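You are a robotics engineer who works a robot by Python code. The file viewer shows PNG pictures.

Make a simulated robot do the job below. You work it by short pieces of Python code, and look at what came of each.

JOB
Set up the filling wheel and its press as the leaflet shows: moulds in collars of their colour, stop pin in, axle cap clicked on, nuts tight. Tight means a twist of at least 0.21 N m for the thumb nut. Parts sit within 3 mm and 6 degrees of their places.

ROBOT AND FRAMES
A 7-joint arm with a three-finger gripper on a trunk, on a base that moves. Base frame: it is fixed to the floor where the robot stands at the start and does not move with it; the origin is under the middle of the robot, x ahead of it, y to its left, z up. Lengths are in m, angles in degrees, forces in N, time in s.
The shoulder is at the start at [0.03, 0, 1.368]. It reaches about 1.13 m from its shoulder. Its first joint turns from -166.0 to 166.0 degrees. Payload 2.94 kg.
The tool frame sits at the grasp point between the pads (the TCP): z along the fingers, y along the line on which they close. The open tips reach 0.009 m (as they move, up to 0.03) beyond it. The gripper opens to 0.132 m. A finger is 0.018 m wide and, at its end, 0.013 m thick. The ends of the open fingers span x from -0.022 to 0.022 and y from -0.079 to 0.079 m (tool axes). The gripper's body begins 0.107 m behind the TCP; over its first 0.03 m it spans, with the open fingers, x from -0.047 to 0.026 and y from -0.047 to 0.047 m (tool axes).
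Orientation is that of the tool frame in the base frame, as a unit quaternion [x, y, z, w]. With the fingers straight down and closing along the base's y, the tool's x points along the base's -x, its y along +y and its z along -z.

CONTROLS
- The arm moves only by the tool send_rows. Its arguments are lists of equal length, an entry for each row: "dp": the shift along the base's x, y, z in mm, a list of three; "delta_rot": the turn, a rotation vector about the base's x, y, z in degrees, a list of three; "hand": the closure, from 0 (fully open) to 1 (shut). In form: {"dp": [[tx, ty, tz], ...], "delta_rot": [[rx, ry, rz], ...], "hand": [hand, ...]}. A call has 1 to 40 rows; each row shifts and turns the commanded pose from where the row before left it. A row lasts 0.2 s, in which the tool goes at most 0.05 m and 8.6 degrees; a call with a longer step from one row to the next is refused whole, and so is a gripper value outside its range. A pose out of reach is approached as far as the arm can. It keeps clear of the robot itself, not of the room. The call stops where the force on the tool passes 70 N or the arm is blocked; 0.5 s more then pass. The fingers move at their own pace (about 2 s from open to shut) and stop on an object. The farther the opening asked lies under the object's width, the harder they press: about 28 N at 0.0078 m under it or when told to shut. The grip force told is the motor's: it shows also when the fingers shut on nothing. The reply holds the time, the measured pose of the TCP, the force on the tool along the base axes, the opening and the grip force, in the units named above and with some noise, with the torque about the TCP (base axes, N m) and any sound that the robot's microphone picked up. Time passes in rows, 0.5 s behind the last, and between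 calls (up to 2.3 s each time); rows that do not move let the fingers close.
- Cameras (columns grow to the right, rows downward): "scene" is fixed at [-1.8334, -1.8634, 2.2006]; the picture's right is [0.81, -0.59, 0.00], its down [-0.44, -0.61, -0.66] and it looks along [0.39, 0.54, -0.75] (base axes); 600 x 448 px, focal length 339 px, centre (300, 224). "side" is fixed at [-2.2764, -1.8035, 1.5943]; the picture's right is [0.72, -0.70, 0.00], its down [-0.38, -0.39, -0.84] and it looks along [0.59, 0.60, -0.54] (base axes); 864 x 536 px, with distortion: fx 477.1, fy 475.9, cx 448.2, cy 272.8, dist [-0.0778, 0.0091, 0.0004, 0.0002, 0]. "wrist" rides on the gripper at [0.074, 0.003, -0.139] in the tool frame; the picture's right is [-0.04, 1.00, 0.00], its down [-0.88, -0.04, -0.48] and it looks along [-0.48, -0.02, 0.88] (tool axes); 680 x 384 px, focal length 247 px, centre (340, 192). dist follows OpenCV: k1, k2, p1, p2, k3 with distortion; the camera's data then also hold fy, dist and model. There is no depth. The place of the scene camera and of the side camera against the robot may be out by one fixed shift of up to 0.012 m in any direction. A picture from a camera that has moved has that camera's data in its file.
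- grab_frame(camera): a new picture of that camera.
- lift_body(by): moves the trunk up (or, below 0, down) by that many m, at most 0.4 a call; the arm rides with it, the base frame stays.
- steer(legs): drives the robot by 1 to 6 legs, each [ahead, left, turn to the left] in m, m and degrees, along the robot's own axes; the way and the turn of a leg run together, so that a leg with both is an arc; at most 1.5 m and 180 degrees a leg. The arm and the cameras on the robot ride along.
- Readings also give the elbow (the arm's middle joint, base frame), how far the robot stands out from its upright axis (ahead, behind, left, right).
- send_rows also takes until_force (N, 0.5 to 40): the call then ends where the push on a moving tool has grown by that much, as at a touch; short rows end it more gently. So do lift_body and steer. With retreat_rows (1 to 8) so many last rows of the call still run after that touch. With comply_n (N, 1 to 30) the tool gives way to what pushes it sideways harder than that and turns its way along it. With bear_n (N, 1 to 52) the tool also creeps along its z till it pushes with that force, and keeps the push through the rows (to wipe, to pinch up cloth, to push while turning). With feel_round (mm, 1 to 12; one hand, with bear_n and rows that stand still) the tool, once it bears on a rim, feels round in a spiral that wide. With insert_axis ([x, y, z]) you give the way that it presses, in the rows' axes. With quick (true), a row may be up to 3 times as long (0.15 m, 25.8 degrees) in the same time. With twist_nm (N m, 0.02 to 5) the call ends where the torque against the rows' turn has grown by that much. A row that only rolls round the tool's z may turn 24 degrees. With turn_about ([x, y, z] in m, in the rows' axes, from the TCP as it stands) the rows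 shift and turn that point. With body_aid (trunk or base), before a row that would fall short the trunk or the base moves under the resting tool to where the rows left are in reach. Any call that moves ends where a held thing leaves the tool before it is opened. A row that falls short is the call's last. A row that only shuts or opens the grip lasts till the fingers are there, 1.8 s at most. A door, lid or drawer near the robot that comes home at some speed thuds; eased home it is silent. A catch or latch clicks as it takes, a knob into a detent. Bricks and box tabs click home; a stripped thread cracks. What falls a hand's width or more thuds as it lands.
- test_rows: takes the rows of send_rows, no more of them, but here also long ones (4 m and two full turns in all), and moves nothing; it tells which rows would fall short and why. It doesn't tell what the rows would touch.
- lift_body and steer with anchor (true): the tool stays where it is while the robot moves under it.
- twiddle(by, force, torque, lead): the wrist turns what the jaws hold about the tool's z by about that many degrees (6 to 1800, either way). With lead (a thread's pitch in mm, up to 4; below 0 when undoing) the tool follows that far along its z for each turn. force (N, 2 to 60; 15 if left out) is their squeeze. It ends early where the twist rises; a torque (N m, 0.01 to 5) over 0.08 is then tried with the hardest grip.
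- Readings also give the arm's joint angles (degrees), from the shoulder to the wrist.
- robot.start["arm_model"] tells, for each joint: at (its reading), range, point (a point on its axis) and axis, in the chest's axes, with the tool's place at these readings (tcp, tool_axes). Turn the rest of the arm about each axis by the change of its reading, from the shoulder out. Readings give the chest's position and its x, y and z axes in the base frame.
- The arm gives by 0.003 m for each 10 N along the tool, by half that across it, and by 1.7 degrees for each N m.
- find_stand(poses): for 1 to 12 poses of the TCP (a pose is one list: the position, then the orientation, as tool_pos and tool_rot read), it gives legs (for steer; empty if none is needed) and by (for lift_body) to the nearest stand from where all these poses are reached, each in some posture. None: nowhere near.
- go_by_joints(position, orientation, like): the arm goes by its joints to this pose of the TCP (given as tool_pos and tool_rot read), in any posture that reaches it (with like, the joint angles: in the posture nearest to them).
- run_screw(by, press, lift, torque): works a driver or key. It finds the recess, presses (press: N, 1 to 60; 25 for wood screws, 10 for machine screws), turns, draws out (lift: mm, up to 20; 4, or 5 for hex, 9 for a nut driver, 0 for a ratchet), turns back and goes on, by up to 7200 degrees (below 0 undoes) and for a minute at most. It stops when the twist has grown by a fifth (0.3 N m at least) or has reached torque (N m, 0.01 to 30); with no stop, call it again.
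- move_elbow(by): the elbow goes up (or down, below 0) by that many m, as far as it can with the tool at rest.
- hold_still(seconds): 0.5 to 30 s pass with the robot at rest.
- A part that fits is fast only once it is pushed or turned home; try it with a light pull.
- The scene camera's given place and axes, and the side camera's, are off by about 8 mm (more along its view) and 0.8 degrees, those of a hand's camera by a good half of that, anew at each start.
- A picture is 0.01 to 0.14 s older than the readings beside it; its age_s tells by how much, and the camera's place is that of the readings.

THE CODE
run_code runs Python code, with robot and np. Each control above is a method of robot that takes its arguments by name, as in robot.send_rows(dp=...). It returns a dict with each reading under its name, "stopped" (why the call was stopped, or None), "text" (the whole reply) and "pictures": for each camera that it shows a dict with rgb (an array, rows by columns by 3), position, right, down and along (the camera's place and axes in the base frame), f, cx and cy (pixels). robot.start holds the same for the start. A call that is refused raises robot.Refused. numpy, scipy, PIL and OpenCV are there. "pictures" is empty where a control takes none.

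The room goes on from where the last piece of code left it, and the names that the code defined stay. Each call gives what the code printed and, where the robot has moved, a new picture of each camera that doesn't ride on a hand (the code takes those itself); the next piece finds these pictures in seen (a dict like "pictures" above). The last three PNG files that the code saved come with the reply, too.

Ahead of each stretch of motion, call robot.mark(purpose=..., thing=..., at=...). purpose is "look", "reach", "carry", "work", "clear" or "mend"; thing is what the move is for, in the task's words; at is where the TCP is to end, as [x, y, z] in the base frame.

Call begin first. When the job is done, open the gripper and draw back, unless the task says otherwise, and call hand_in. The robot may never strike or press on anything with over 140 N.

Request:
begin()

```text
The code runs in /workdir/runs/start0.
clock: 0.0
tool_pos: [-0.0347, -0.5061, 1.1574]
tool_rot: [0.0, 1.0, 0.001, 0.0]
ft_force: [-0.1, 0.3, -0.1]
moment: [0.01, 0.01, 0.0]
opening: 0.132
grip_force: 0.0
joint angles: [97.3, 8.9, 33.6, 99.0, 0.0, 38.4, -97.3]
elbow: [0.0055, -0.214, 1.7235]
trunk travel left (down, up): [-0.431, 0.109]
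robot x, y, heading: [-0.0009, -0.0017, 0.3]
stands out: [0.27, 0.27, 0.27, 0.594]
chest position: [0.0, -0.0038, 1.3668]
chest axes: [[1.0, 0.0, 0.0], [0.0, 1.0, 0.0028], [0.0, -0.0028, 1.0]]
at 0 s; pictures: scene, side
```

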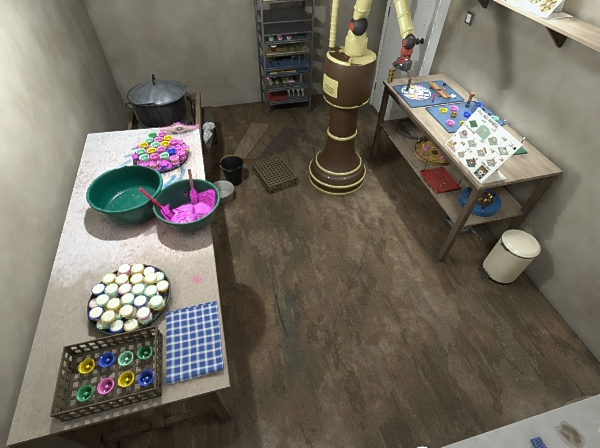

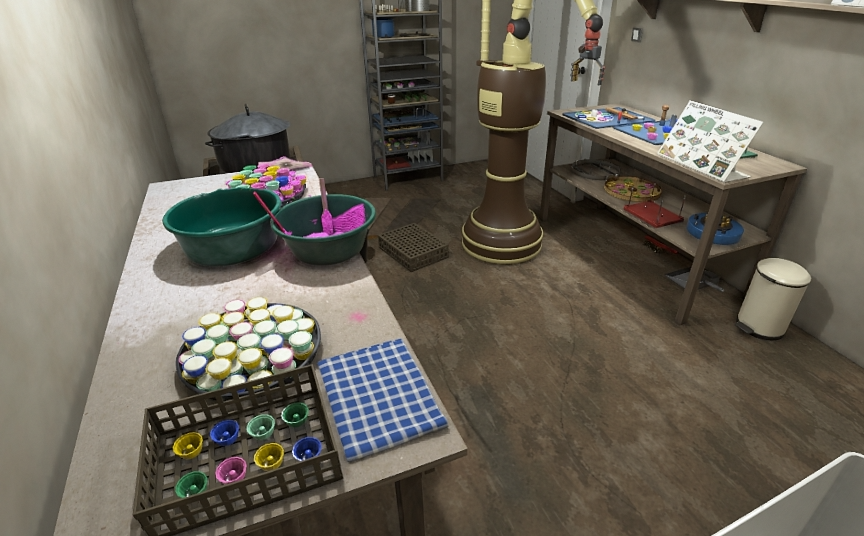

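```python
from PIL import Image
import cv2, json
print(robot.start.keys())
for k,v in robot.start.items():
    if k not in('pictures',): print(k, v)
for c,p in robot.start['pictures'].items():
    print(c,{k:v for k,v in p.items() if k!='rgb'})
r=robot.grab_frame(camera='wrist')
print(r['text'])
w=r['pictures']['wrist']
print({k:v for k,v in w.items() if k!='rgb'})
Image.fromarray(w['rgb']).resize((1360,768),Image.LANCZOS).save('w.png')
s=robot.start['pictures']['side']['rgb']
Image.fromarray(s[70:220,540:820]).resize((1400,750),Image.LANCZOS).save('s.png')
s=robot.start['pictures']['scene']['rgb']
Image.fromarray(s[60:200,370:570]).resize((1200,840),Image.LANCZOS).save('c.png')
```

```text
dict_keys(['stopped', 'text', 'clock', 'tool_pos', 'tool_rot', 'ft_force', 'moment', 'opening', 'grip_force', 'joint angles', 'elbow', 'trunk travel left (down, up)', 'robot x, y, heading', 'stands out', 'chest position', 'chest axes', 'pictures', 'arm_model'])
stopped None
text clock: 0.0
tool_pos: [-0.0347, -0.5061, 1.1574]
tool_rot: [0.0, 1.0, 0.001, 0.0]
ft_force: [-0.1, 0.3, -0.1]
moment: [0.01, 0.01, 0.0]
opening: 0.132
grip_force: 0.0
joint angles: [97.3, 8.9, 33.6, 99.0, 0.0, 38.4, -97.3]
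elbow: [0.0055, -0.214, 1.7235]
trunk travel left (down, up): [-0.431, 0.109]
robot x, y, heading: [-0.0009, -0.0017, 0.3]
stands out: [0.27, 0.27, 0.27, 0.594]
chest position: [0.0, -0.0038, 1.3668]
chest axes: [[1.0, 0.0, 0.0], [0.0, 1.0, 0.0028], [0.0, -0.0028, 1.0]]
clock 0.0
tool_pos [-0.0347, -0.5061, 1.1574]
tool_rot [0.0, 1.0, 0.001, 0.0]
ft_force [-0.1, 0.3, -0.1]
moment [0.01, 0.01, 0.0]
opening 0.132
grip_force 0.0
joint angles [97.3, 8.9, 33.6, 99.0, 0.0, 38.4, -97.3]
elbow [0.0055, -0.214, 1.7235]
trunk travel left (down, up) [-0.431, 0.109]
robot x, y, heading [-0.0009, -0.0017, 0.3]
stands out [0.27, 0.27, 0.27, 0.594]
chest position [0.0, -0.0038, 1.3668]
chest axes [[1.0, 0.0, 0.0], [0.0, 1.0, 0.0028], [0.0, -0.0028, 1.0]]
arm_model {'at': [97.3, 8.88, 33.61, 98.97, 0.02, 38.44, -97.31], 'range': [[-164.0, 164.0], [-84.0, 118.0], [-26.0, 95.0], [2.0, 147.0], [-164.0, 164.0], [-115.0, 115.0], [-172.0, 172.0]], 'point': [[0.03, 0.0034, -0.1769], [0.0299, 0.0039, 0.0011], [0.0256, -0.0297, 0.2221], [0.0025, -0.2096, 0.3594], [-0.0121, -0.3237, 0.2823], [-0.0343, -0.4978, 0.0632], [-0.0343, -0.4981, -0.0068]], 'axis': [[0.0, -0.0028, -1.0], [0.9919, -0.127, 0.0004], [0.9919, -0.127, 0.0004], [0.9919, -0.127, 0.0004], [-0.0791, -0.6203, -0.7804], [0.9919, -0.1272, 0.0006], [0.0, -0.0046, -1.0]], 'slides': [False, False, False, False, False, False, False], 'tcp': [-0.0343, -0.499, -0.2048], 'tool_axes': [[-1.0, 0.0, 0.0], [0.0, 1.0, -0.0046], [0.0, -0.0046, -1.0]]}
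scene {'position': array([-1.8334, -1.8634,  2.2006]), 'right': array([ 0.8081, -0.5891,  0.    ]), 'down': array([-0.4415, -0.6057, -0.662 ]), 'along': array([ 0.39  ,  0.535 , -0.7495]), 'f': 338.7, 'cx': 300.0, 'cy': 224.0, 'age_s': 0.027}
wrist {'position': array([-0.1083, -0.502 ,  1.2974]), 'right': array([4.340e-02, 9.991e-01, 8.000e-04]), 'down': array([ 0.8786, -0.0385,  0.4759]), 'along': array([ 0.4755, -0.02  , -0.8795]), 'f': 247.2, 'cx': 340.0, 'cy': 192.0, 'age_s': 0.053}
side {'position': array([-2.2764, -1.8035,  1.5943]), 'right': array([ 0.7174, -0.6967,  0.    ]), 'down': array([-0.3751, -0.3862, -0.8427]), 'along': array([ 0.5871,  0.6045, -0.5384]), 'f': 477.1, 'cx': 448.2, 'cy': 272.8, 'fy': 475.9, 'dist': array([-0.0778,  0.0091,  0.0004,  0.0002,  0.    ]), 'model': 'radial', 'age_s': 0.035}
taken
{'position': array([-0.1083, -0.502 ,  1.2974]), 'right': array([4.340e-02, 9.991e-01, 8.000e-04]), 'down': array([ 0.8786, -0.0385,  0.4759]), 'along': array([ 0.4755, -0.02  , -0.8795]), 'f': 247.2, 'cx': 340.0, 'cy': 192.0, 'age_s': 0.053}
at 0 s; pictures: w.png, s.png, c.png
```

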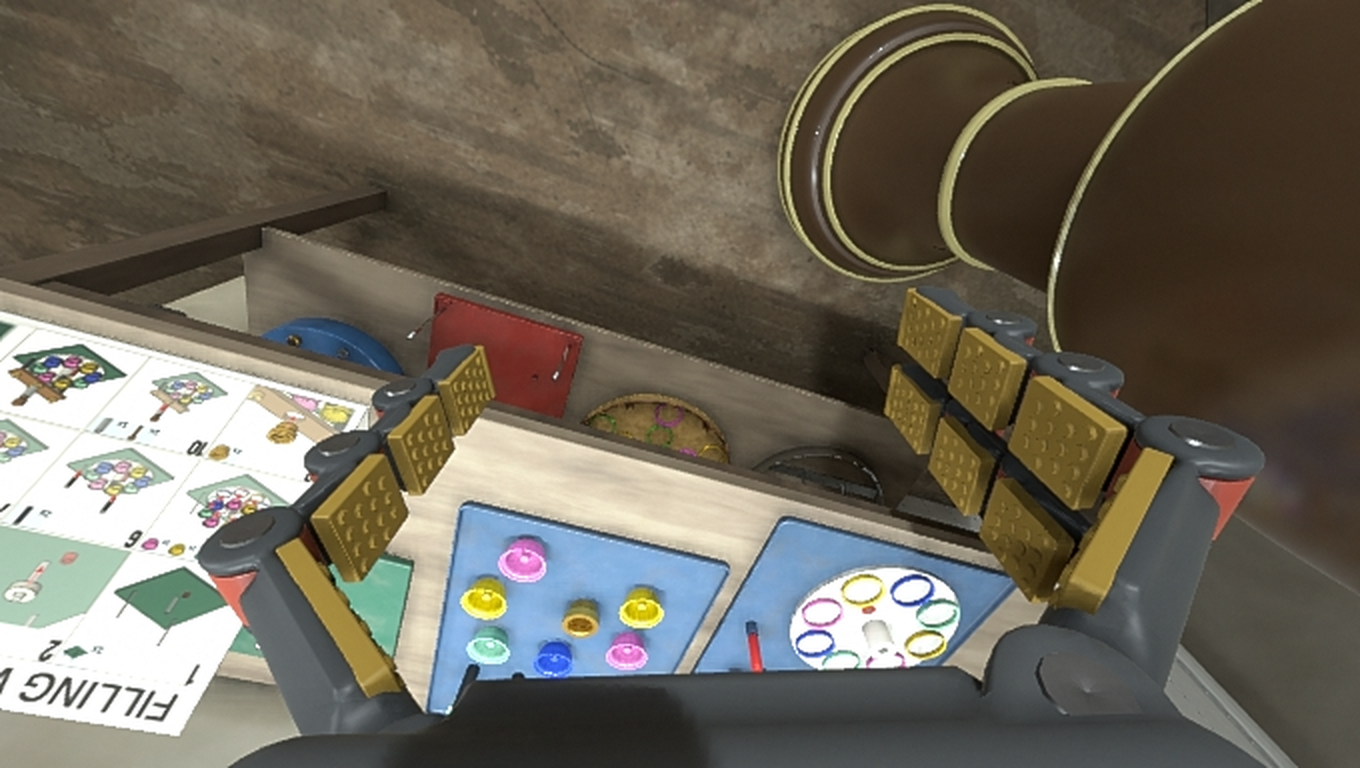

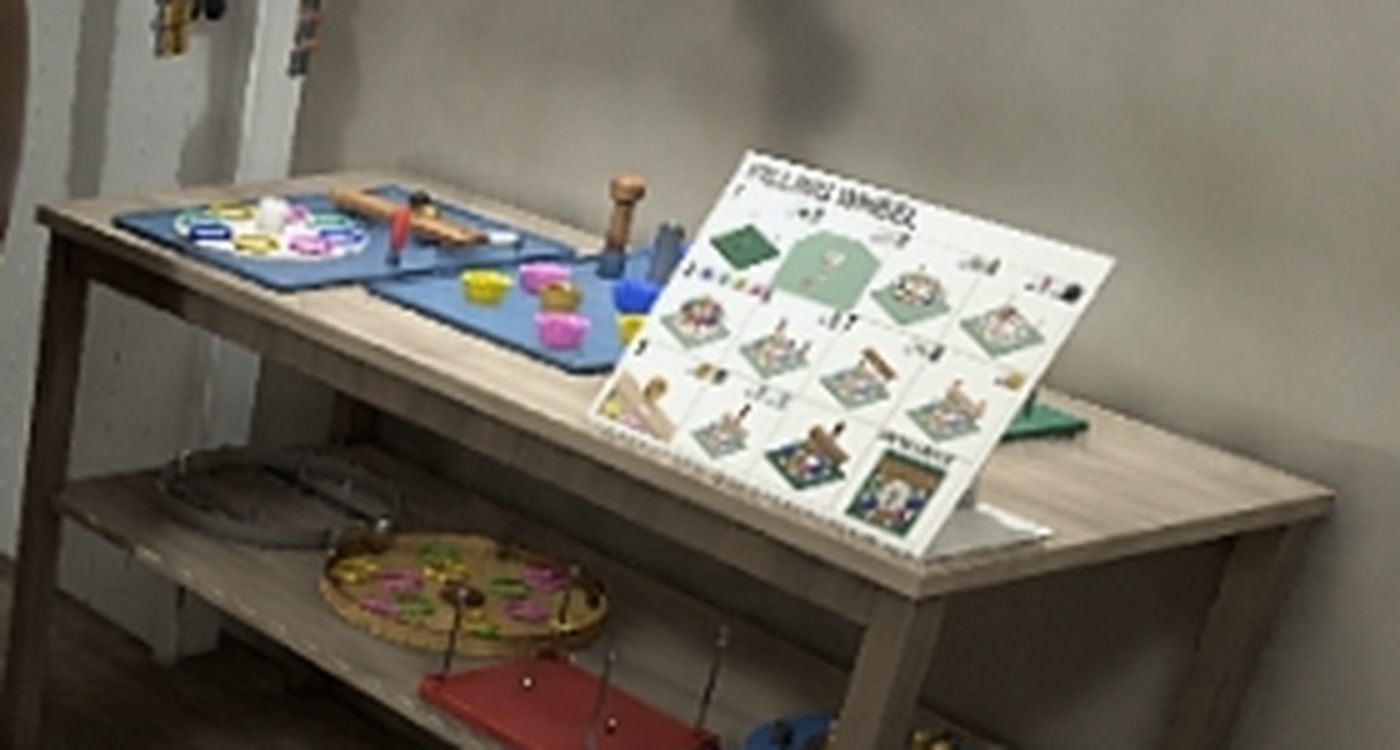

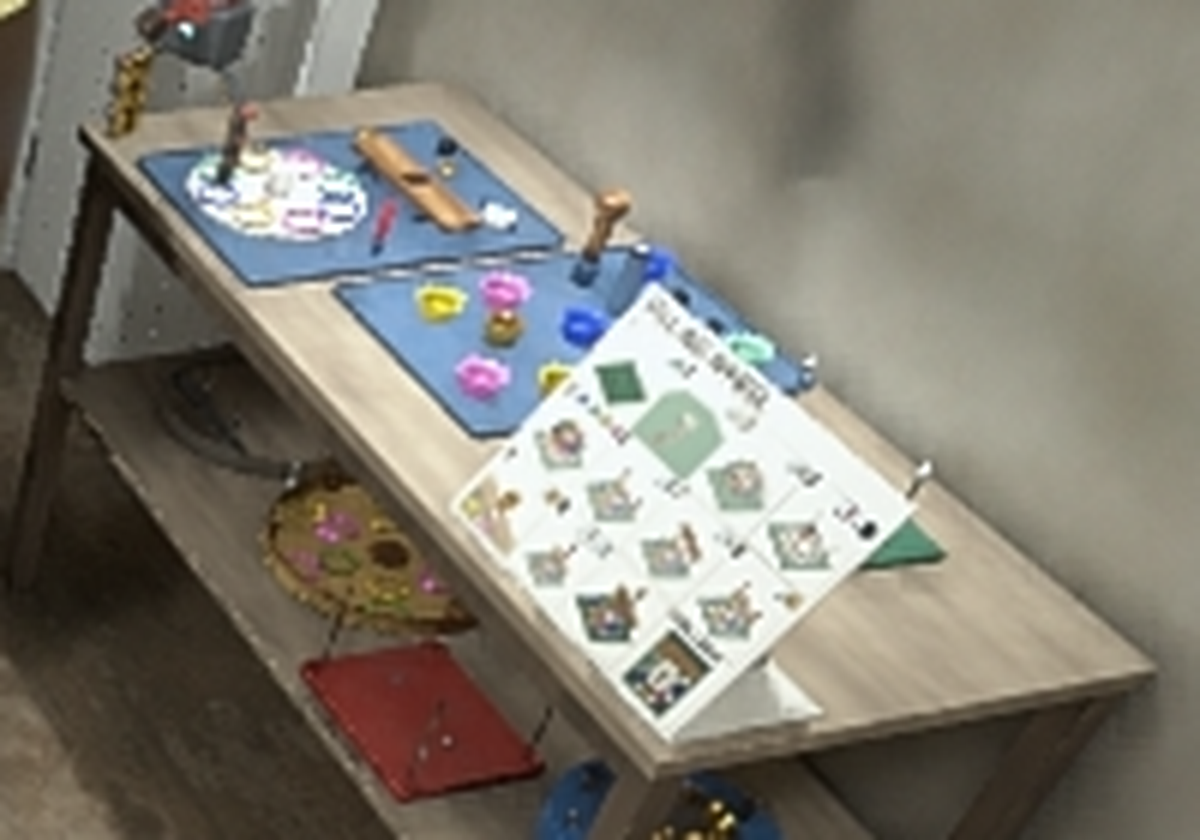

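```python
from scipy.spatial.transform import Rotation as Rot
np.set_printoptions(precision=4,suppress=True,linewidth=150)
def ray(p,u,v):
    if 'dist' in p:
        K=np.array([[p['f'],0,p['cx']],[0,p.get('fy',p['f']),p['cy']],[0,0,1.]])
        x,y=cv2.undistortPoints(np.array([[[u,v]]],float),K,np.array(p['dist'],float))[0,0]
    else:
        x=(u-p['cx'])/p['f'];y=(v-p['cy'])/p['f']
    d=x*np.array(p['right'])+y*np.array(p['down'])+np.array(p['along'])
    return np.array(p['position']),d/np.linalg.norm(d)
def proj(p,X):
    X=np.asarray(X,float);d=X-np.array(p['position'])
    z=d@np.array(p['along']);x=d@np.array(p['right'])/z;y=d@np.array(p['down'])/z
    if 'dist' in p:
        k=p['dist'];r2=x*x+y*y;s=1+k[0]*r2+k[1]*r2*r2
        x,y=x*s+2*k[2]*x*y+k[3]*(r2+2*x*x),y*s+k[2]*(r2+2*y*y)+2*k[3]*x*y
    return np.stack([p['cx']+p['f']*x,p['cy']+p.get('fy',p['f'])*y],-1)
def tri(*obs):
    A=np.zeros((3,3));b=np.zeros(3);rs=[]
    for p,u,v in obs:
        o,d=ray(p,u,v);M=np.eye(3)-np.outer(d,d);A+=M;b+=M@o;rs.append((o,M))
    X=np.linalg.solve(A,b)
    return X,np.array([np.linalg.norm(M@(X-o)) for o,M in rs])
def onz(p,u,v,z):
    o,d=ray(p,u,v);return o+d*(z-o[2])/d[2]
SC=robot.start['pictures']['scene'];SD=robot.start['pictures']['side'];W0=w
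sd=lambda x,y:(SD,540+x/5,70+y/5)
sc=lambda x,y:(SC,370+x/6,60+y/6)
w0=lambda x,y:(W0,x/2,y/2)
for n,o in dict(
 tabA=(sd(38,210),sc(82,127)),tabB=(sd(922,580),sc(655,765)),tabC=(sd(1333,495),sc(1155,668)),
 lTL=(sd(749,150),sc(654,283),w0(180,735)),lTR=(sd(1117,260),sc(915,508)),lBL=(sd(587,418),sc(450,505)),lBR=(sd(922,560),sc(667,738)),
 pink=(sd(562,325),sc(483,373),w0(523,555)),yel=(sd(487,283),sc(441,298),w0(641,605)),hub=(sd(272,202),sc(280,175),w0(878,630)),
 matc=(sd(362,288),sc(335,287),w0(727,565)),matc2=(sd(578,370),sc(480,435),w0(465,503)),mat1=(sd(285,290),sc(250,285),w0(782,518)),
 gr=(sd(1087,425),sc(945,553)),tamp=(sd(628,185),sc(612,200))).items():
    print(n,*tri(*o))
```

```text
tabA [0.4822 0.0675 0.7974] [0.0051 0.0051]
tabB [-0.0771 -1.2751  0.8239] [0.0022 0.0022]
tabC [ 0.468  -1.4917  0.8296] [0.0056 0.0056]
lTL [ 0.2931 -0.9113  1.0745] [0.0057 0.0162 0.0147]
lTR [ 0.0903 -1.3142  1.0847] [0.0047 0.0047]
lBL [ 0.1142 -0.8739  0.8249] [0.0027 0.0027]
lBR [-0.0366 -1.2599  0.8273] [0.0018 0.0018]
pink [ 0.3737 -0.7234  0.835 ] [0.0052 0.0107 0.0091]
yel [ 0.4772 -0.5796  0.8339] [0.0044 0.0108 0.0097]
hub [ 0.5177 -0.2604  0.8585] [0.0078 0.013  0.0059]
matc [ 0.4263 -0.4551  0.8106] [0.0109 0.0117 0.0135]
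matc2 [ 0.2984 -0.7862  0.8132] [0.0083 0.0136 0.0127]
mat1 [ 0.352  -0.3845  0.8049] [0.0049 0.0127 0.0108]
gr [ 0.4615 -1.2587  0.8393] [0.0059 0.0059]
tamp [ 0.6507 -0.6554  0.937 ] [0.0061 0.0061]
at 0 s; pictures: none, as the robot has not moved
```

```python
def stack(cam,n=6):
    ps=[robot.grab_frame(camera=cam)['pictures'][cam] for _ in range(n)]
    p=dict(ps[-1]);p['rgb']=np.mean([q['rgb'].astype(float) for q in ps],0).round().astype(np.uint8)
    for k in('position','right','down','along'): p[k]=np.mean([q[k] for q in ps],0)
    return p
SD=stack('side');SC=stack('scene');W0=stack('wrist')
src=np.float32([[540+x/5-.5,70+y/5-.5] for x,y in[(749,150),(1117,260),(922,560),(587,418)]])
H=cv2.getPerspectiveTransform(src,np.float32([[0,0],[1290,0],[1290,930],[0,930]]))
Image.fromarray(cv2.warpPerspective(SD['rgb'],H,(1290,930),flags=cv2.INTER_CUBIC)).save('s.png')
Image.fromarray(W0['rgb'][140:384,0:220][::-1,::-1]).resize((1100,1220),Image.LANCZOS).save('w.png')
Image.fromarray(W0['rgb'][230:360,190:520][::-1,::-1]).resize((1320,520),Image.LANCZOS).save('c.png')
print(robot.grab_frame(camera='wrist').keys())
```

```text
dict_keys(['stopped', 'text', 'taken', 'pictures'])
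at 0 s; pictures: s.png, w.png, c.png
```

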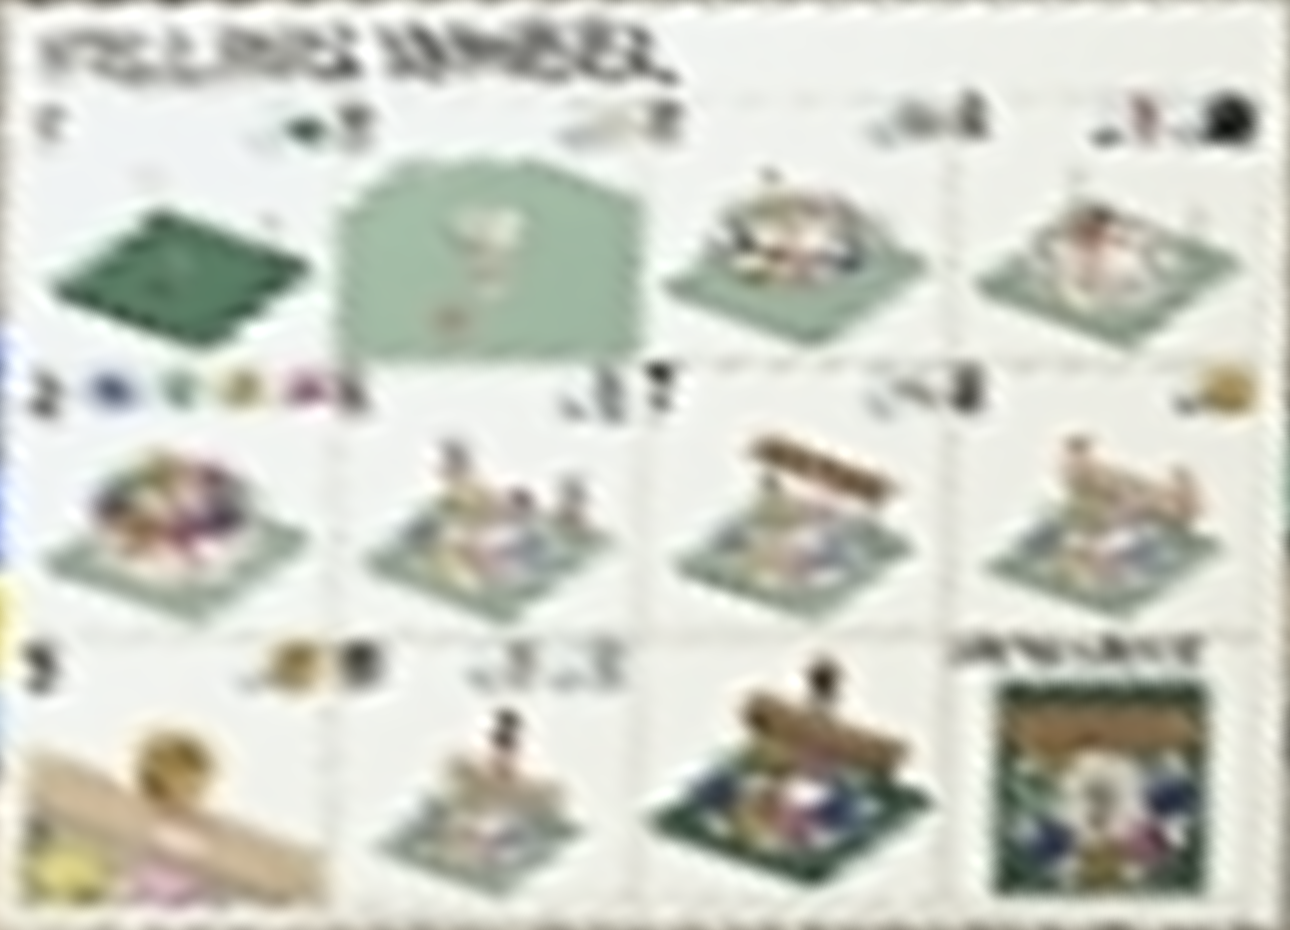

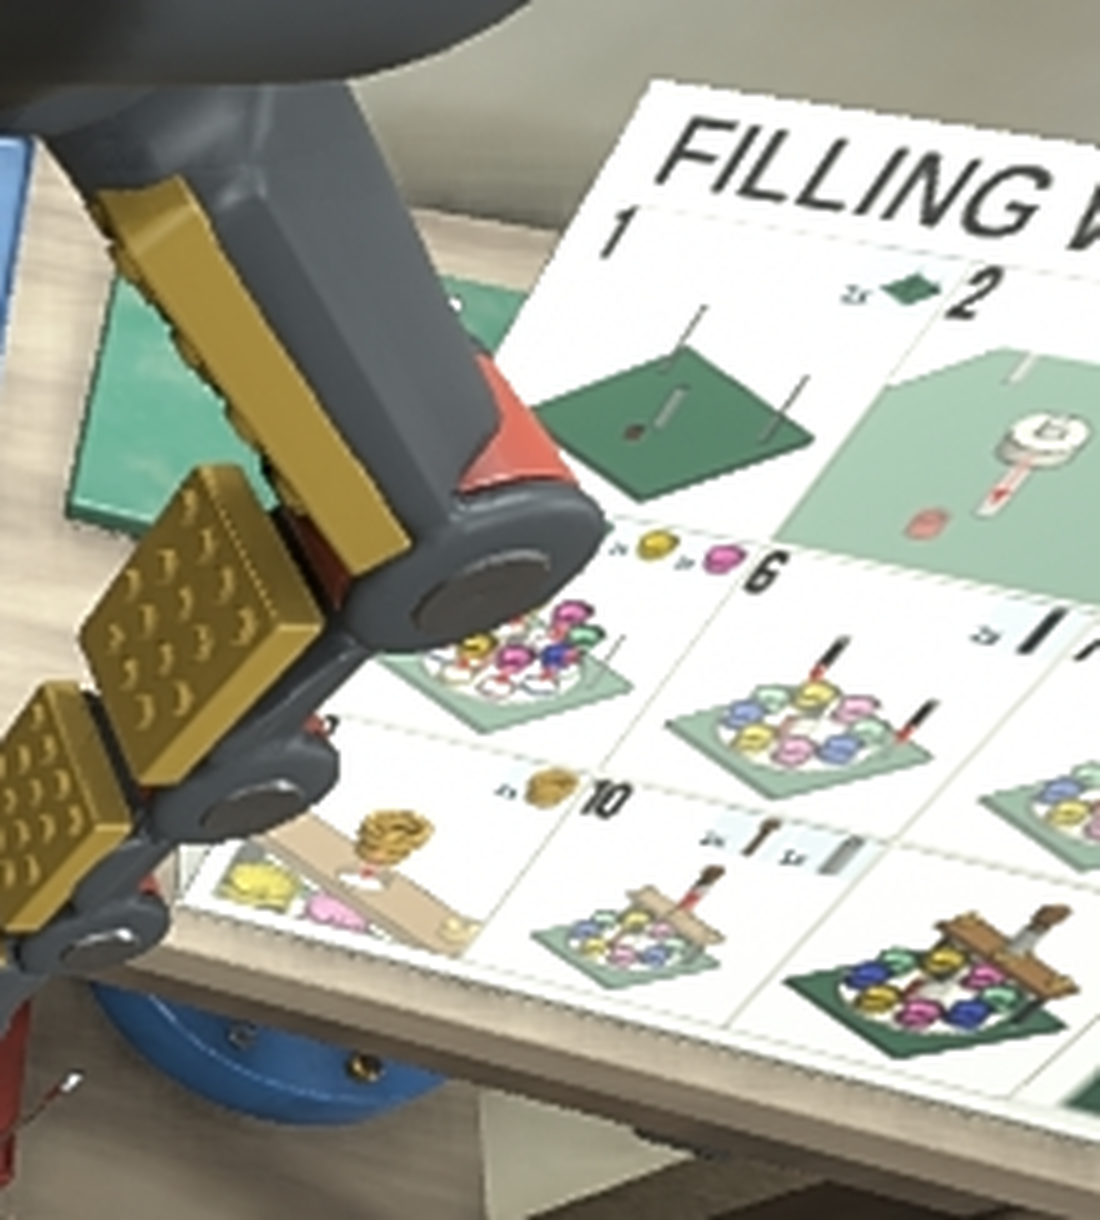

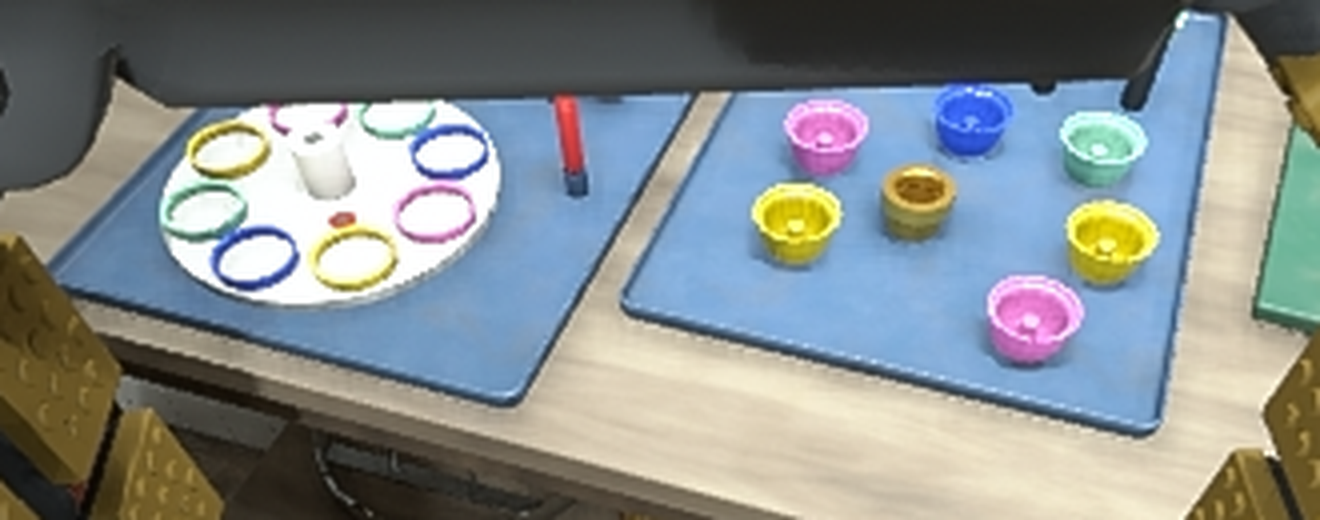

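```python
th=np.radians(-22.6);E1=np.array([np.cos(th),np.sin(th),0]);E2=np.array([-np.sin(th),np.cos(th),0]);EZ=np.array([0,0,1.])
TB=np.stack([E1,E2,EZ],1)
T=lambda X:TB.T@np.asarray(X,float)
B=lambda a,b,c:TB@np.array([a,b,c],float)
for n,o in dict(washer=(sd(503,238),sc(497,214)),cap=(sd(418,200),sc(446,147)),nut=(sd(428,212),sc(447,168)),br1=(sd(338,193),sc(367,137)),br2=(sd(470,240),sc(462,222)),pin=(sd(400,212),sc(388,203)),
   post=(sd(1030,400),sc(890,535)),tamp=(sd(628,185),sc(612,200)),gr=(sd(1087,425),sc(945,553)),tabA=(sd(38,210),sc(82,127)),tabB=(sd(922,580),sc(655,765)),tabC=(sd(1333,495),sc(1155,668))).items():
    X,e=tri(*o);print(n,T(X),e)
print('green corner',T(onz(*w0(413,562),0.825)))
print('post tops',T(onz(*sc(925,468),0.94)),T(onz(*sc(810,362),0.94)))
for n,q in dict(mint=(748,348),blue=(655,265),nut=(803,378)).items(): print(n,T(onz(*sc(*q),0.84)))
def toolR(yaw=0,pitch=0):
    # yaw about z from the table frame; pitch>0 leans the fingers forward (away from the camera side)
    R0=np.stack([-E1,E2,-EZ],1)
    return Rot.from_rotvec(np.radians(yaw)*EZ)*Rot.from_rotvec(-np.radians(pitch)*E2)*Rot.from_matrix(R0)
print(toolR(0,48).as_matrix())
P=lambda a,b,c,yaw=0,pitch=0:list(B(a,b,c))+list(toolR(yaw,pitch).as_quat())
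r=robot.find_stand(poses=[P(.85,-.2,.83),P(.58,-.04,.85),P(.88,-.93,.93),P(.8,-.83,.83),P(.435,-.96,.98,0,48)]);print(r['text'])
r=robot.find_stand(poses=[P(.85,-.2,.83),P(.88,-.05,.83),P(.58,-.04,.85),P(.88,-.93,.93),P(.8,-.83,.83)]);print(r['text'])
```

```text
washer [ 0.8293 -0.1883  0.8345] [0.0039 0.0039]
cap [0.861  0.0088 0.832 ] [0.0078 0.0078]
nut [ 0.8318 -0.0467  0.8315] [0.0076 0.0076]
br1 [0.7567 0.0471 0.84  ] [0.0073 0.0073]
br2 [ 0.7652 -0.2028  0.8396] [0.0059 0.0059]
pin [ 0.6368 -0.2125  0.8864] [0.0051 0.0051]
post [ 0.8329 -0.9703  0.8677] [0.0083 0.0083]
tamp [ 0.8526 -0.3551  0.937 ] [0.0061 0.0061]
gr [ 0.9098 -0.9847  0.8393] [0.0059 0.0059]
tabA [0.4192 0.2477 0.7974] [0.0051 0.0051]
tabB [ 0.4189 -1.2068  0.8239] [0.0022 0.0022]
tabC [ 1.0053 -1.1973  0.8296] [0.0056 0.0056]
green corner [ 0.7128 -0.6611  0.825 ]
post tops [ 0.8501 -0.9626  0.94  ] [ 0.8596 -0.7522  0.94  ]
mint [ 0.9505 -0.5738  0.84  ]
blue [ 0.9529 -0.3699  0.84  ]
nut [ 0.9749 -0.6487  0.84  ]
[[-0.6177  0.3843  0.6861]
 [ 0.2571  0.9232 -0.2856]
 [-0.7431  0.     -0.6691]]
legs: [[0.0, -0.675, 0.0]]
by: -0.2
legs: [[0.075, -0.45, 0.0], [0.0, 0.0, -15.0]]
by: -0.2
at 0 s; pictures: scene, side
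```

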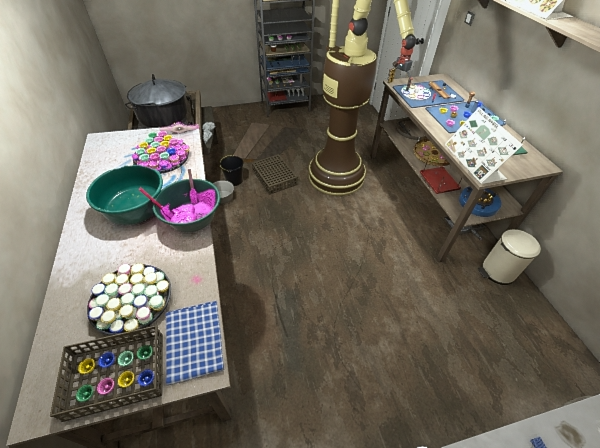

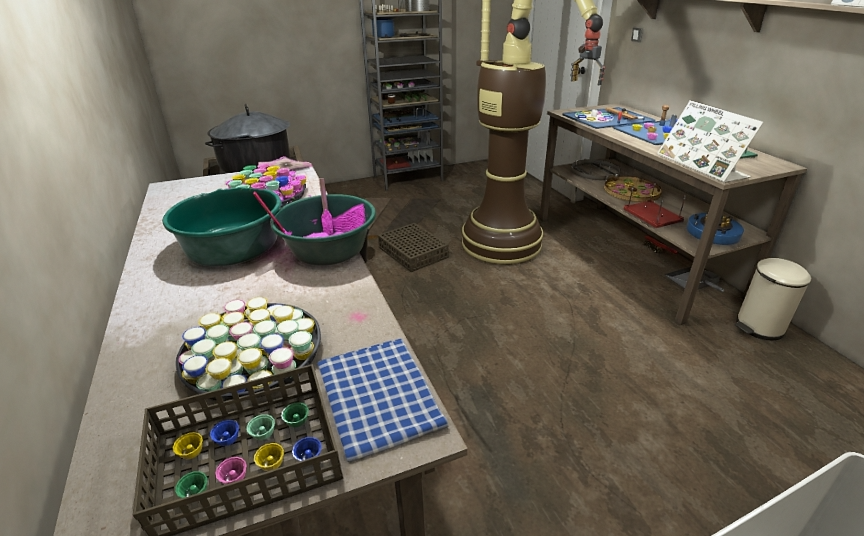

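```python
Image.fromarray(SD['rgb'][0:330,440:720]).resize((1120,1320),Image.LANCZOS).save('s.png')
def axd(p,u,v):
    o,d=ray(p,u,v);t=-(o[:2]@d[:2])/(d[:2]@d[:2]);X=o+t*d;return np.hypot(*X[:2]),X[2]
for q in [(479,70),(545,72),(479,120),(542,122),(486,175),(527,175),(471,220),(536,225),(462,240),(544,243)]: print(q,axd(SD,*q))
for q in [(0,283),(480,404),(1000,540)]: print('edge',T(onz(*w0(*q),0.81)))
for z in(.3,.35,.4): print('shelf',T(onz(*w0(265,230),z)),T(onz(*w0(880,405),z)))
print(T(tri(sd(62,497),sc(68,385))[0]))
```

```text
(479, 70) (np.float64(0.20074209638644352), np.float64(1.1270120001284545))
(545, 72) (np.float64(0.1739630952765605), np.float64(1.1265846030976174))
(479, 120) (np.float64(0.19175578213572714), np.float64(0.8395318093291931))
(542, 122) (np.float64(0.18389088311666865), np.float64(0.8424863821920778))
(486, 175) (np.float64(0.1358632934872012), np.float64(0.4893685872259319))
(527, 175) (np.float64(0.12300832357489755), np.float64(0.5028251289090957))
(471, 220) (np.float64(0.22349158447353804), np.float64(0.16920448194983995))
(536, 225) (np.float64(0.21193967343826478), np.float64(0.16006952174210687))
(462, 240) (np.float64(0.2816026387640202), np.float64(0.017184046957524846))
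(544, 243) (np.float64(0.27821841704252365), np.float64(0.03396421336166511))
edge [ 0.4672 -1.0977  0.81  ]
edge [ 0.4436 -0.6203  0.81  ]
edge [0.4171 0.075  0.81  ]
shelf [ 0.5566 -1.2015  0.3   ] [0.4908 0.1417 0.3   ]
shelf [ 0.5333 -1.1666  0.35  ] [0.4709 0.1093 0.35  ]
shelf [ 0.5101 -1.1317  0.4   ] [0.4509 0.0768 0.4   ]
[0.4293 0.1399 0.428 ]
at 0 s; pictures: s.png
```

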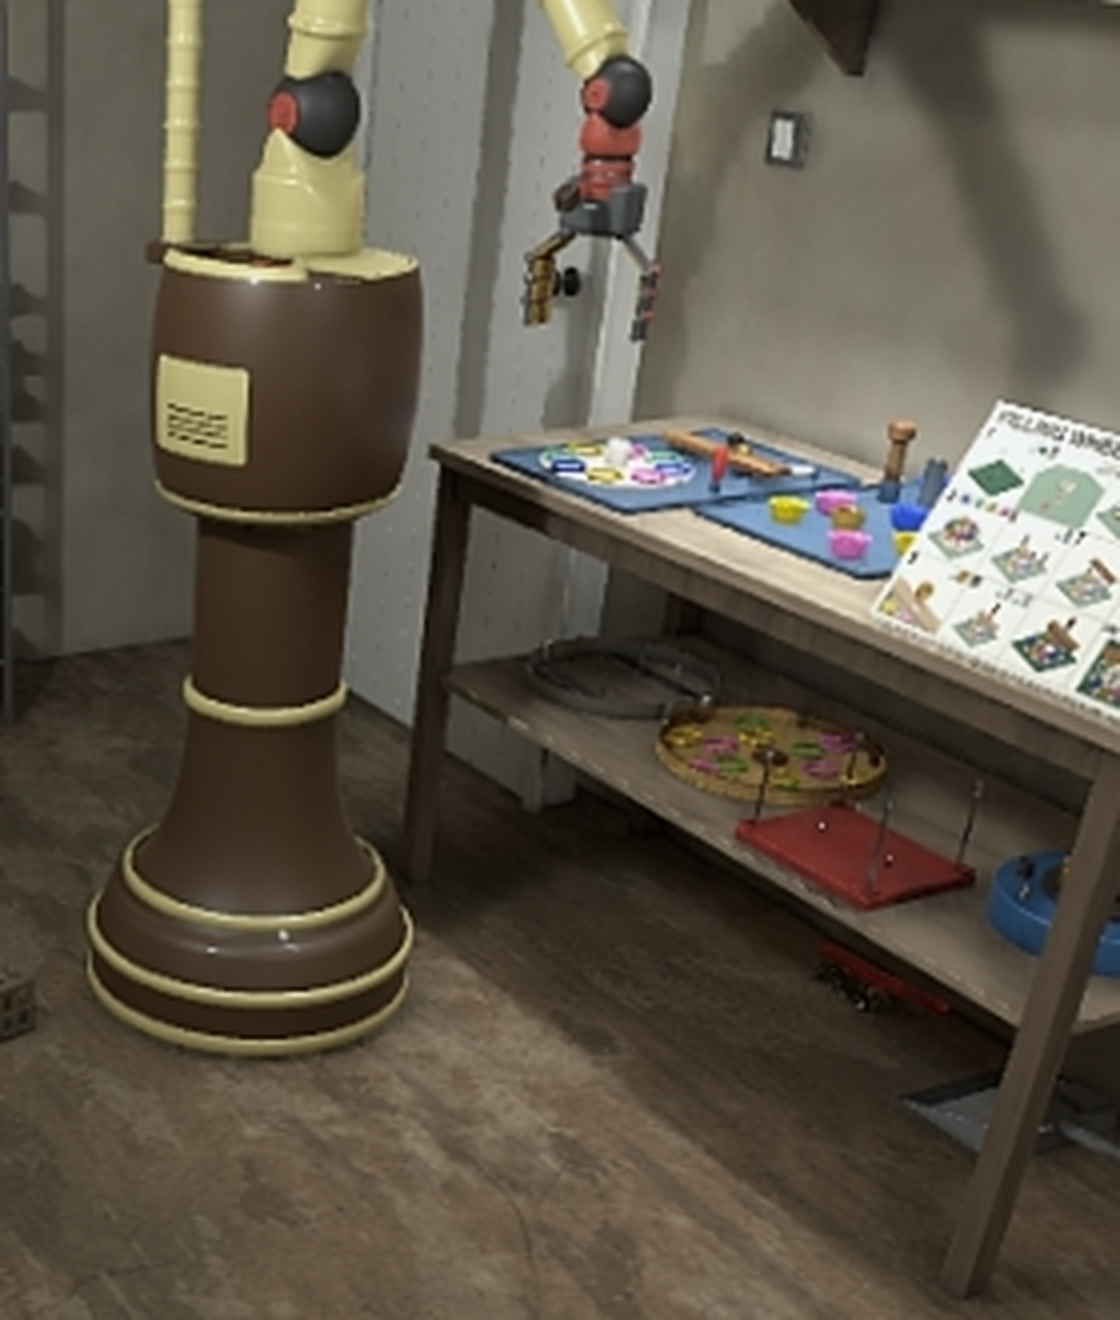

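```python
print('toy',T(onz(SD,646,240,0.02)),T(onz(SD,665,252,0.0)),'pan',T(onz(SD,666,276,0.0)))
LOG=[]
def rd(r):
    global cur
    cur=r
    print('t=%.1f'%r['clock'],'TCP',T(r['tool_pos']),'F',TB.T@np.array(r['ft_force']),'M',TB.T@np.array(r['moment']),'open',r['opening'],'grip',r['grip_force'],'stop',r['stopped'])
    ex=[l for l in r['text'].split('\n') if l.split(':')[0] not in('clock','tool_pos','tool_rot','ft_force','moment','opening','grip_force','joint angles','elbow','trunk travel left (down, up)','robot x, y, heading','stands out','chest position','chest axes')]
    if ex: print('  ',ex)
    return r
def shot(name,n=5,show=True):
    p=stack('wrist',n);p['tp']=np.array(cur['tool_pos']);p['tq']=np.array(cur['tool_rot']);p['name']=name;p['open']=cur['opening'];PIC[name]=p
    if show: Image.fromarray(p['rgb'][::-1,::-1]).resize((1360,768),Image.LANCZOS).save(name+'.png')
    return p
PIC={};cur=robot.start;shot('p0',show=False)
tgt=B(0.16,-0.46,0)
robot.mark(purpose='look',thing='leaflet',at=list(np.array(robot.start['tool_pos'])+tgt))
r=rd(robot.steer(legs=[[tgt[0],tgt[1],0]]));print(r['text'])
shot('p1')
```

```text
toy [ 0.9375 -0.3587  0.02  ] [ 0.9725 -0.5146  0.    ] pan [ 0.7595 -0.7529  0.    ]
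t=4.3 TCP [ 0.3284 -0.9378  1.1573] F [-0.5769  0.0848  0.    ] M [-0.0023  0.0315  0.01  ] open 0.132 grip 0.1 stop None
clock: 4.3
tool_pos: [-0.0572, -0.992, 1.1573]
tool_rot: [-0.003, 1.0, 0.002, 0.0]
ft_force: [-0.5, 0.3, 0.0]
moment: [0.01, 0.03, 0.01]
opening: 0.132
grip_force: 0.1
joint angles: [97.3, 9.0, 33.6, 98.9, 0.0, 38.5, -97.3]
elbow: [-0.0224, -0.7, 1.7245]
trunk travel left (down, up): [-0.431, 0.109]
robot x, y, heading: [-0.0252, -0.4853, 0.4]
stands out: [0.27, 0.273, 0.27, 0.595]
chest position: [-0.0268, -0.4893, 1.3669]
chest axes: [[1.0, 0.0074, 0.0], [-0.0074, 1.0, 0.0033], [0.0001, -0.0033, 1.0]]
at 4 s; pictures: scene, side, p1.png
```

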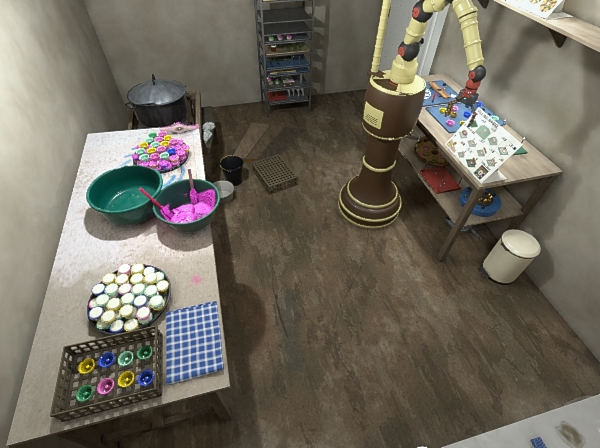

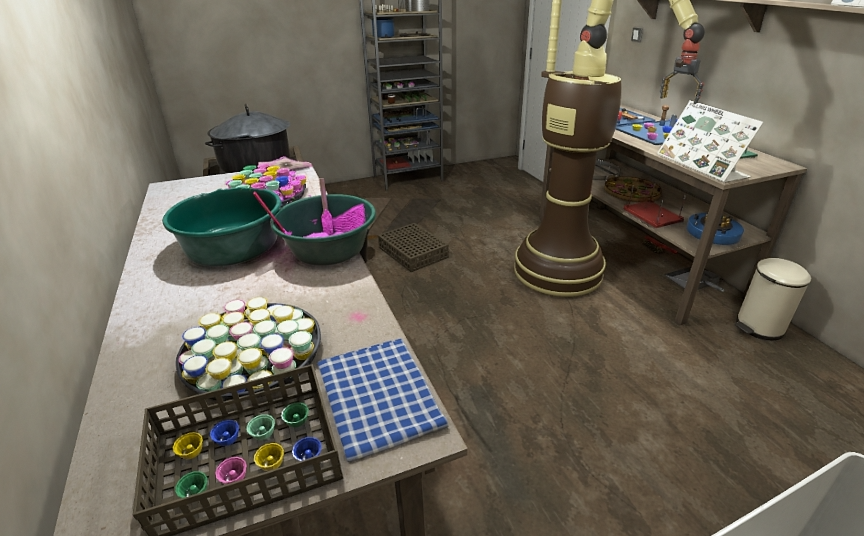

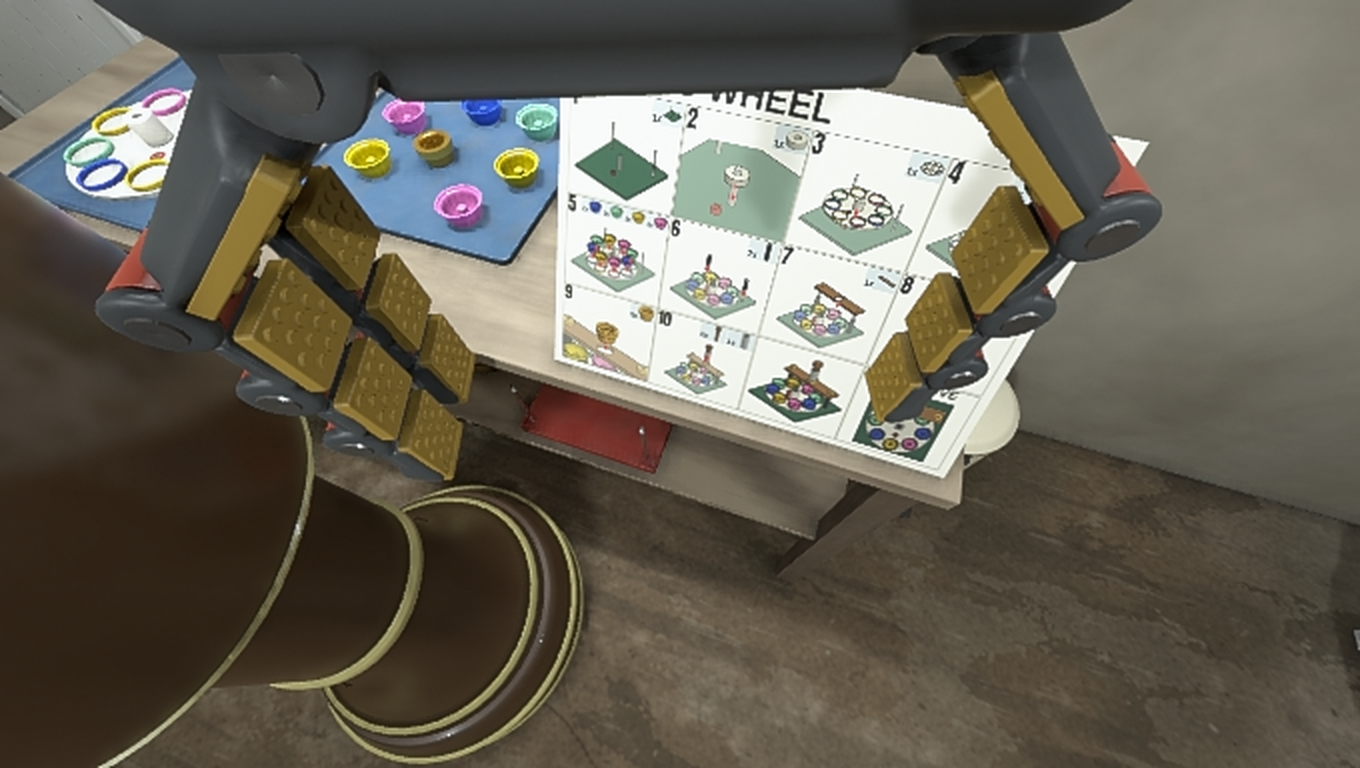

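```python
def D(name,X,Y,s=2): return (PIC[name],680-X/s,384-Y/s)
def D0(X,Y): return (PIC['p0'],X/2,Y/2)
for n,o in dict(pink=(D('p1',459,203),D0(523,555)),yel=(D('p1',368,155),D0(641,605)),yel2=(D('p1',517,165),D0(484,596)),mint=(D('p1',539,120),D0(488,645)),matc=(D('p1',508,260),D0(465,503)),
  c6=(D('p1',672,222),(PIC['p0'],220-745/5,384-552/5)),hub=(D('p1',142,113),D0(878,650)),red=(D('p1',157,155),D0(868,609))).items():
    X,e=tri(*o);print(n,T(X),e)
print(T(onz(*D('p1',555,360),.82)),T(onz(*D('p1',943,477),.82)),T(onz(*D('p1',1148,141),1.075)))
def rect_plane(p,O,U,V,W,Hh,res):
    xs=(np.arange(int(W/res))+.5)*res;ys=(np.arange(int(Hh/res))+.5)*res
    G=O+xs[None,:,None]*U+ys[:,None,None]*V
    uv=proj(p,G.reshape(-1,3)).reshape(len(ys),len(xs),2).astype(np.float32)-.5
    return cv2.remap(p['rgb'],uv[...,0],uv[...,1],cv2.INTER_CUBIC)
BL=onz(*D('p1',555,360),.82);BR=onz(*D('p1',943,477),.82);TR=onz(*D('p1',1148,141),1.075)
U=(BR-BL)/np.linalg.norm(BR-BL);V=(BR-TR);V-=U*(V@U);Hh=np.linalg.norm(V);V/=Hh
print(np.linalg.norm(BR-BL),Hh,T(V))
Image.fromarray(rect_plane(PIC['p1'],BL-V*Hh,U,V,np.linalg.norm(BR-BL),Hh,0.0003)).save('l.png')
```

```text
pink [ 0.6254 -0.5228  0.8498] [0.0038 0.0038]
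yel [ 0.6645 -0.3523  0.8486] [0.0027 0.0027]
yel2 [ 0.715  -0.5566  0.8516] [0.0023 0.0023]
mint [ 0.8166 -0.5342  0.8498] [0. 0.]
matc [ 0.5826 -0.6103  0.827 ] [0.0008 0.0008]
c6 [ 0.5703 -0.8373  0.9793] [0.0021 0.0021]
hub [ 0.6135 -0.0195  0.8675] [0.0005 0.0005]
red [ 0.5774 -0.0436  0.8331] [0.0002 0.0002]
[ 0.4771 -0.7291  0.82  ] [ 0.4909 -1.1529  0.82  ] [ 0.6599 -1.1558  1.075 ]
0.4240171099028508 0.30581346307261914 [-0.5517 -0.018  -0.8338]
at 4 s; pictures: l.png
```

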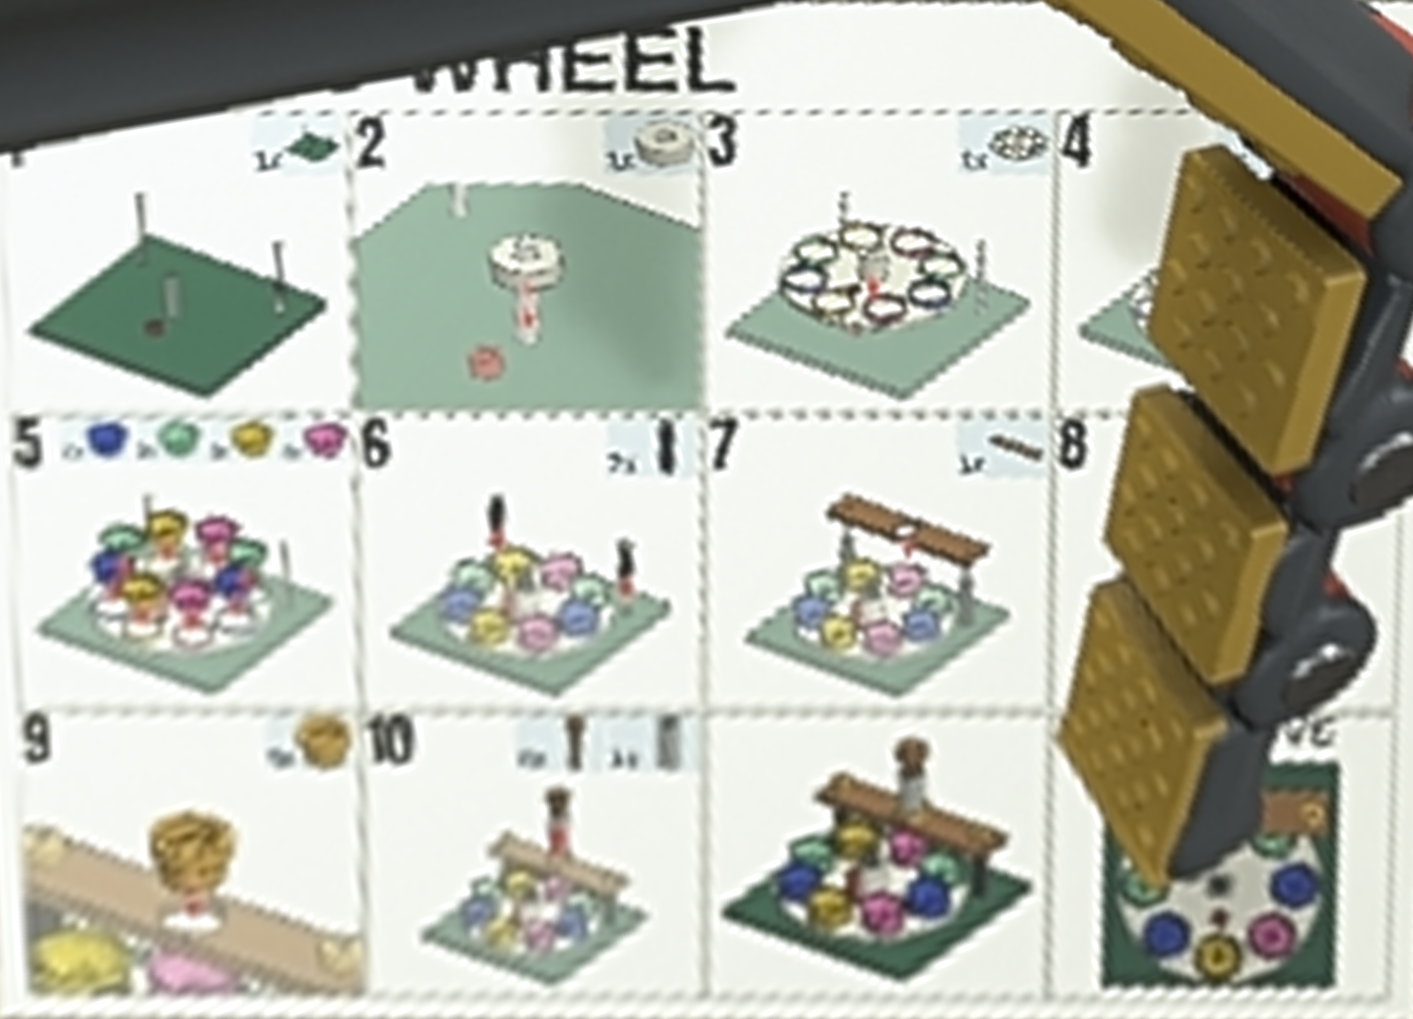

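```python
from scipy.spatial.transform import Slerp
HAND=0.0
def hand_for(o): return float(np.clip(1-o/0.132,0,1))
def plan(wps,v=0.04,w=7.5,rnd=0.05,start=None,ease=True):
    # wps: (pos in table frame, Rotation or None, hand or None); rounded corners, eased ends
    p0=np.array(cur['tool_pos']) if start is None else start[0];R0=Rot.from_quat(cur['tool_rot']) if start is None else start[1]
    Ps=[p0];Rs=[R0];Hs=[HAND]
    for q in wps:
        q=tuple(q)+(None,)*(3-len(q))
        Ps.append(TB@np.array(q[0],float));Rs.append(q[1] if q[1] is not None else Rs[-1]);Hs.append(q[2] if q[2] is not None else Hs[-1])
    Ps=np.array(Ps)
    c=[max(np.linalg.norm(Ps[i+1]-Ps[i])/v,np.degrees((Rs[i+1]*Rs[i].inv()).magnitude())/w,1e-3) for i in range(len(Ps)-1)]
    S=np.r_[0,np.cumsum(c)];tot=S[-1]
    def pos(s):
        for i in range(1,len(Ps)-1):
            a=min(rnd/v,c[i-1]*.5,c[i]*.5)
            if abs(s-S[i])<a:
                t=(s-S[i]+a)/(2*a);A=Ps[i]+(Ps[i-1]-Ps[i])*a/c[i-1];C=Ps[i]+(Ps[i+1]-Ps[i])*a/c[i]
                return (1-t)**2*A+2*t*(1-t)*Ps[i]+t*t*C
        return np.array([np.interp(s,S,Ps[:,k]) for k in range(3)])
    n=int(np.ceil(tot+(1.6 if ease and tot>0.3 else 0)))
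    wt=np.ones(n)
    if ease and n>=3: wt[0]=.45;wt[-1]=.3
    if ease and n>=5: wt[1]=.9;wt[-2]=.75
    ss=np.cumsum(wt)/wt.sum()*tot;sl=Slerp(S,Rot.concatenate(Rs))
    dp=[];dr=[];hh=[];pp=p0;RR=R0
    for s in ss:
        s=min(s,tot);p=pos(s);R=sl(s);dp.append([float(x) for x in (p-pp)*1000]);dr.append([float(x) for x in np.degrees((R*RR.inv()).as_rotvec())]);pp=p;RR=R
        hh.append(float(Hs[min(np.searchsorted(S,s-1e-9),len(Hs)-1)]))
    return dict(dp=dp,delta_rot=dr,hand=hh)
def go(wps,v=0.04,w=7.5,rnd=0.05,ease=True,**kw):
    global HAND
    rows=plan(wps,v,w,rnd,ease=ease);HAND=rows['hand'][-1]
    return rd(robot.send_rows(**rows,**kw))
def test(wps,**kw):
    r=robot.test_rows(**plan(wps,**kw));print(r['text']);return r
def mark(pu,thing,at): robot.mark(purpose=pu,thing=thing,at=[float(x) for x in TB@np.array(at,float)])
mark('look','leaflet',(0.488,-1.05,0.988))
rd(robot.lift_body(by=-0.12))
go([((0.488,-1.05,0.988),toolR(0,28))])
print(cur['joint angles'],cur['elbow'])
p=shot('p2')
Image.fromarray(rect_plane(p,BL-V*Hh,U,V,np.linalg.norm(BR-BL),Hh,0.0003)).save('l.png')
```

```text
t=6.4 TCP [ 0.3266 -0.9374  1.038 ] F [-0.0539 -0.1308  0.    ] M [ 0.0038 -0.0092 -0.01  ] open 0.132 grip 0.0 stop None
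t=8.2 TCP [ 0.4877 -1.0496  0.9864] F [ 0.8614 -0.508   0.1   ] M [-0.0131  0.0054  0.05  ] open 0.132 grip 0.1 stop None
   ["joints allow a turn about the tool's z of: [280.0, -70.0]"]
[96.9, 27.9, 34.4, 77.2, 43.6, 40.5, -107.8] [-0.0344, -0.8048, 1.5139]
at 8 s; pictures: scene, side, p2.png, l.png
```

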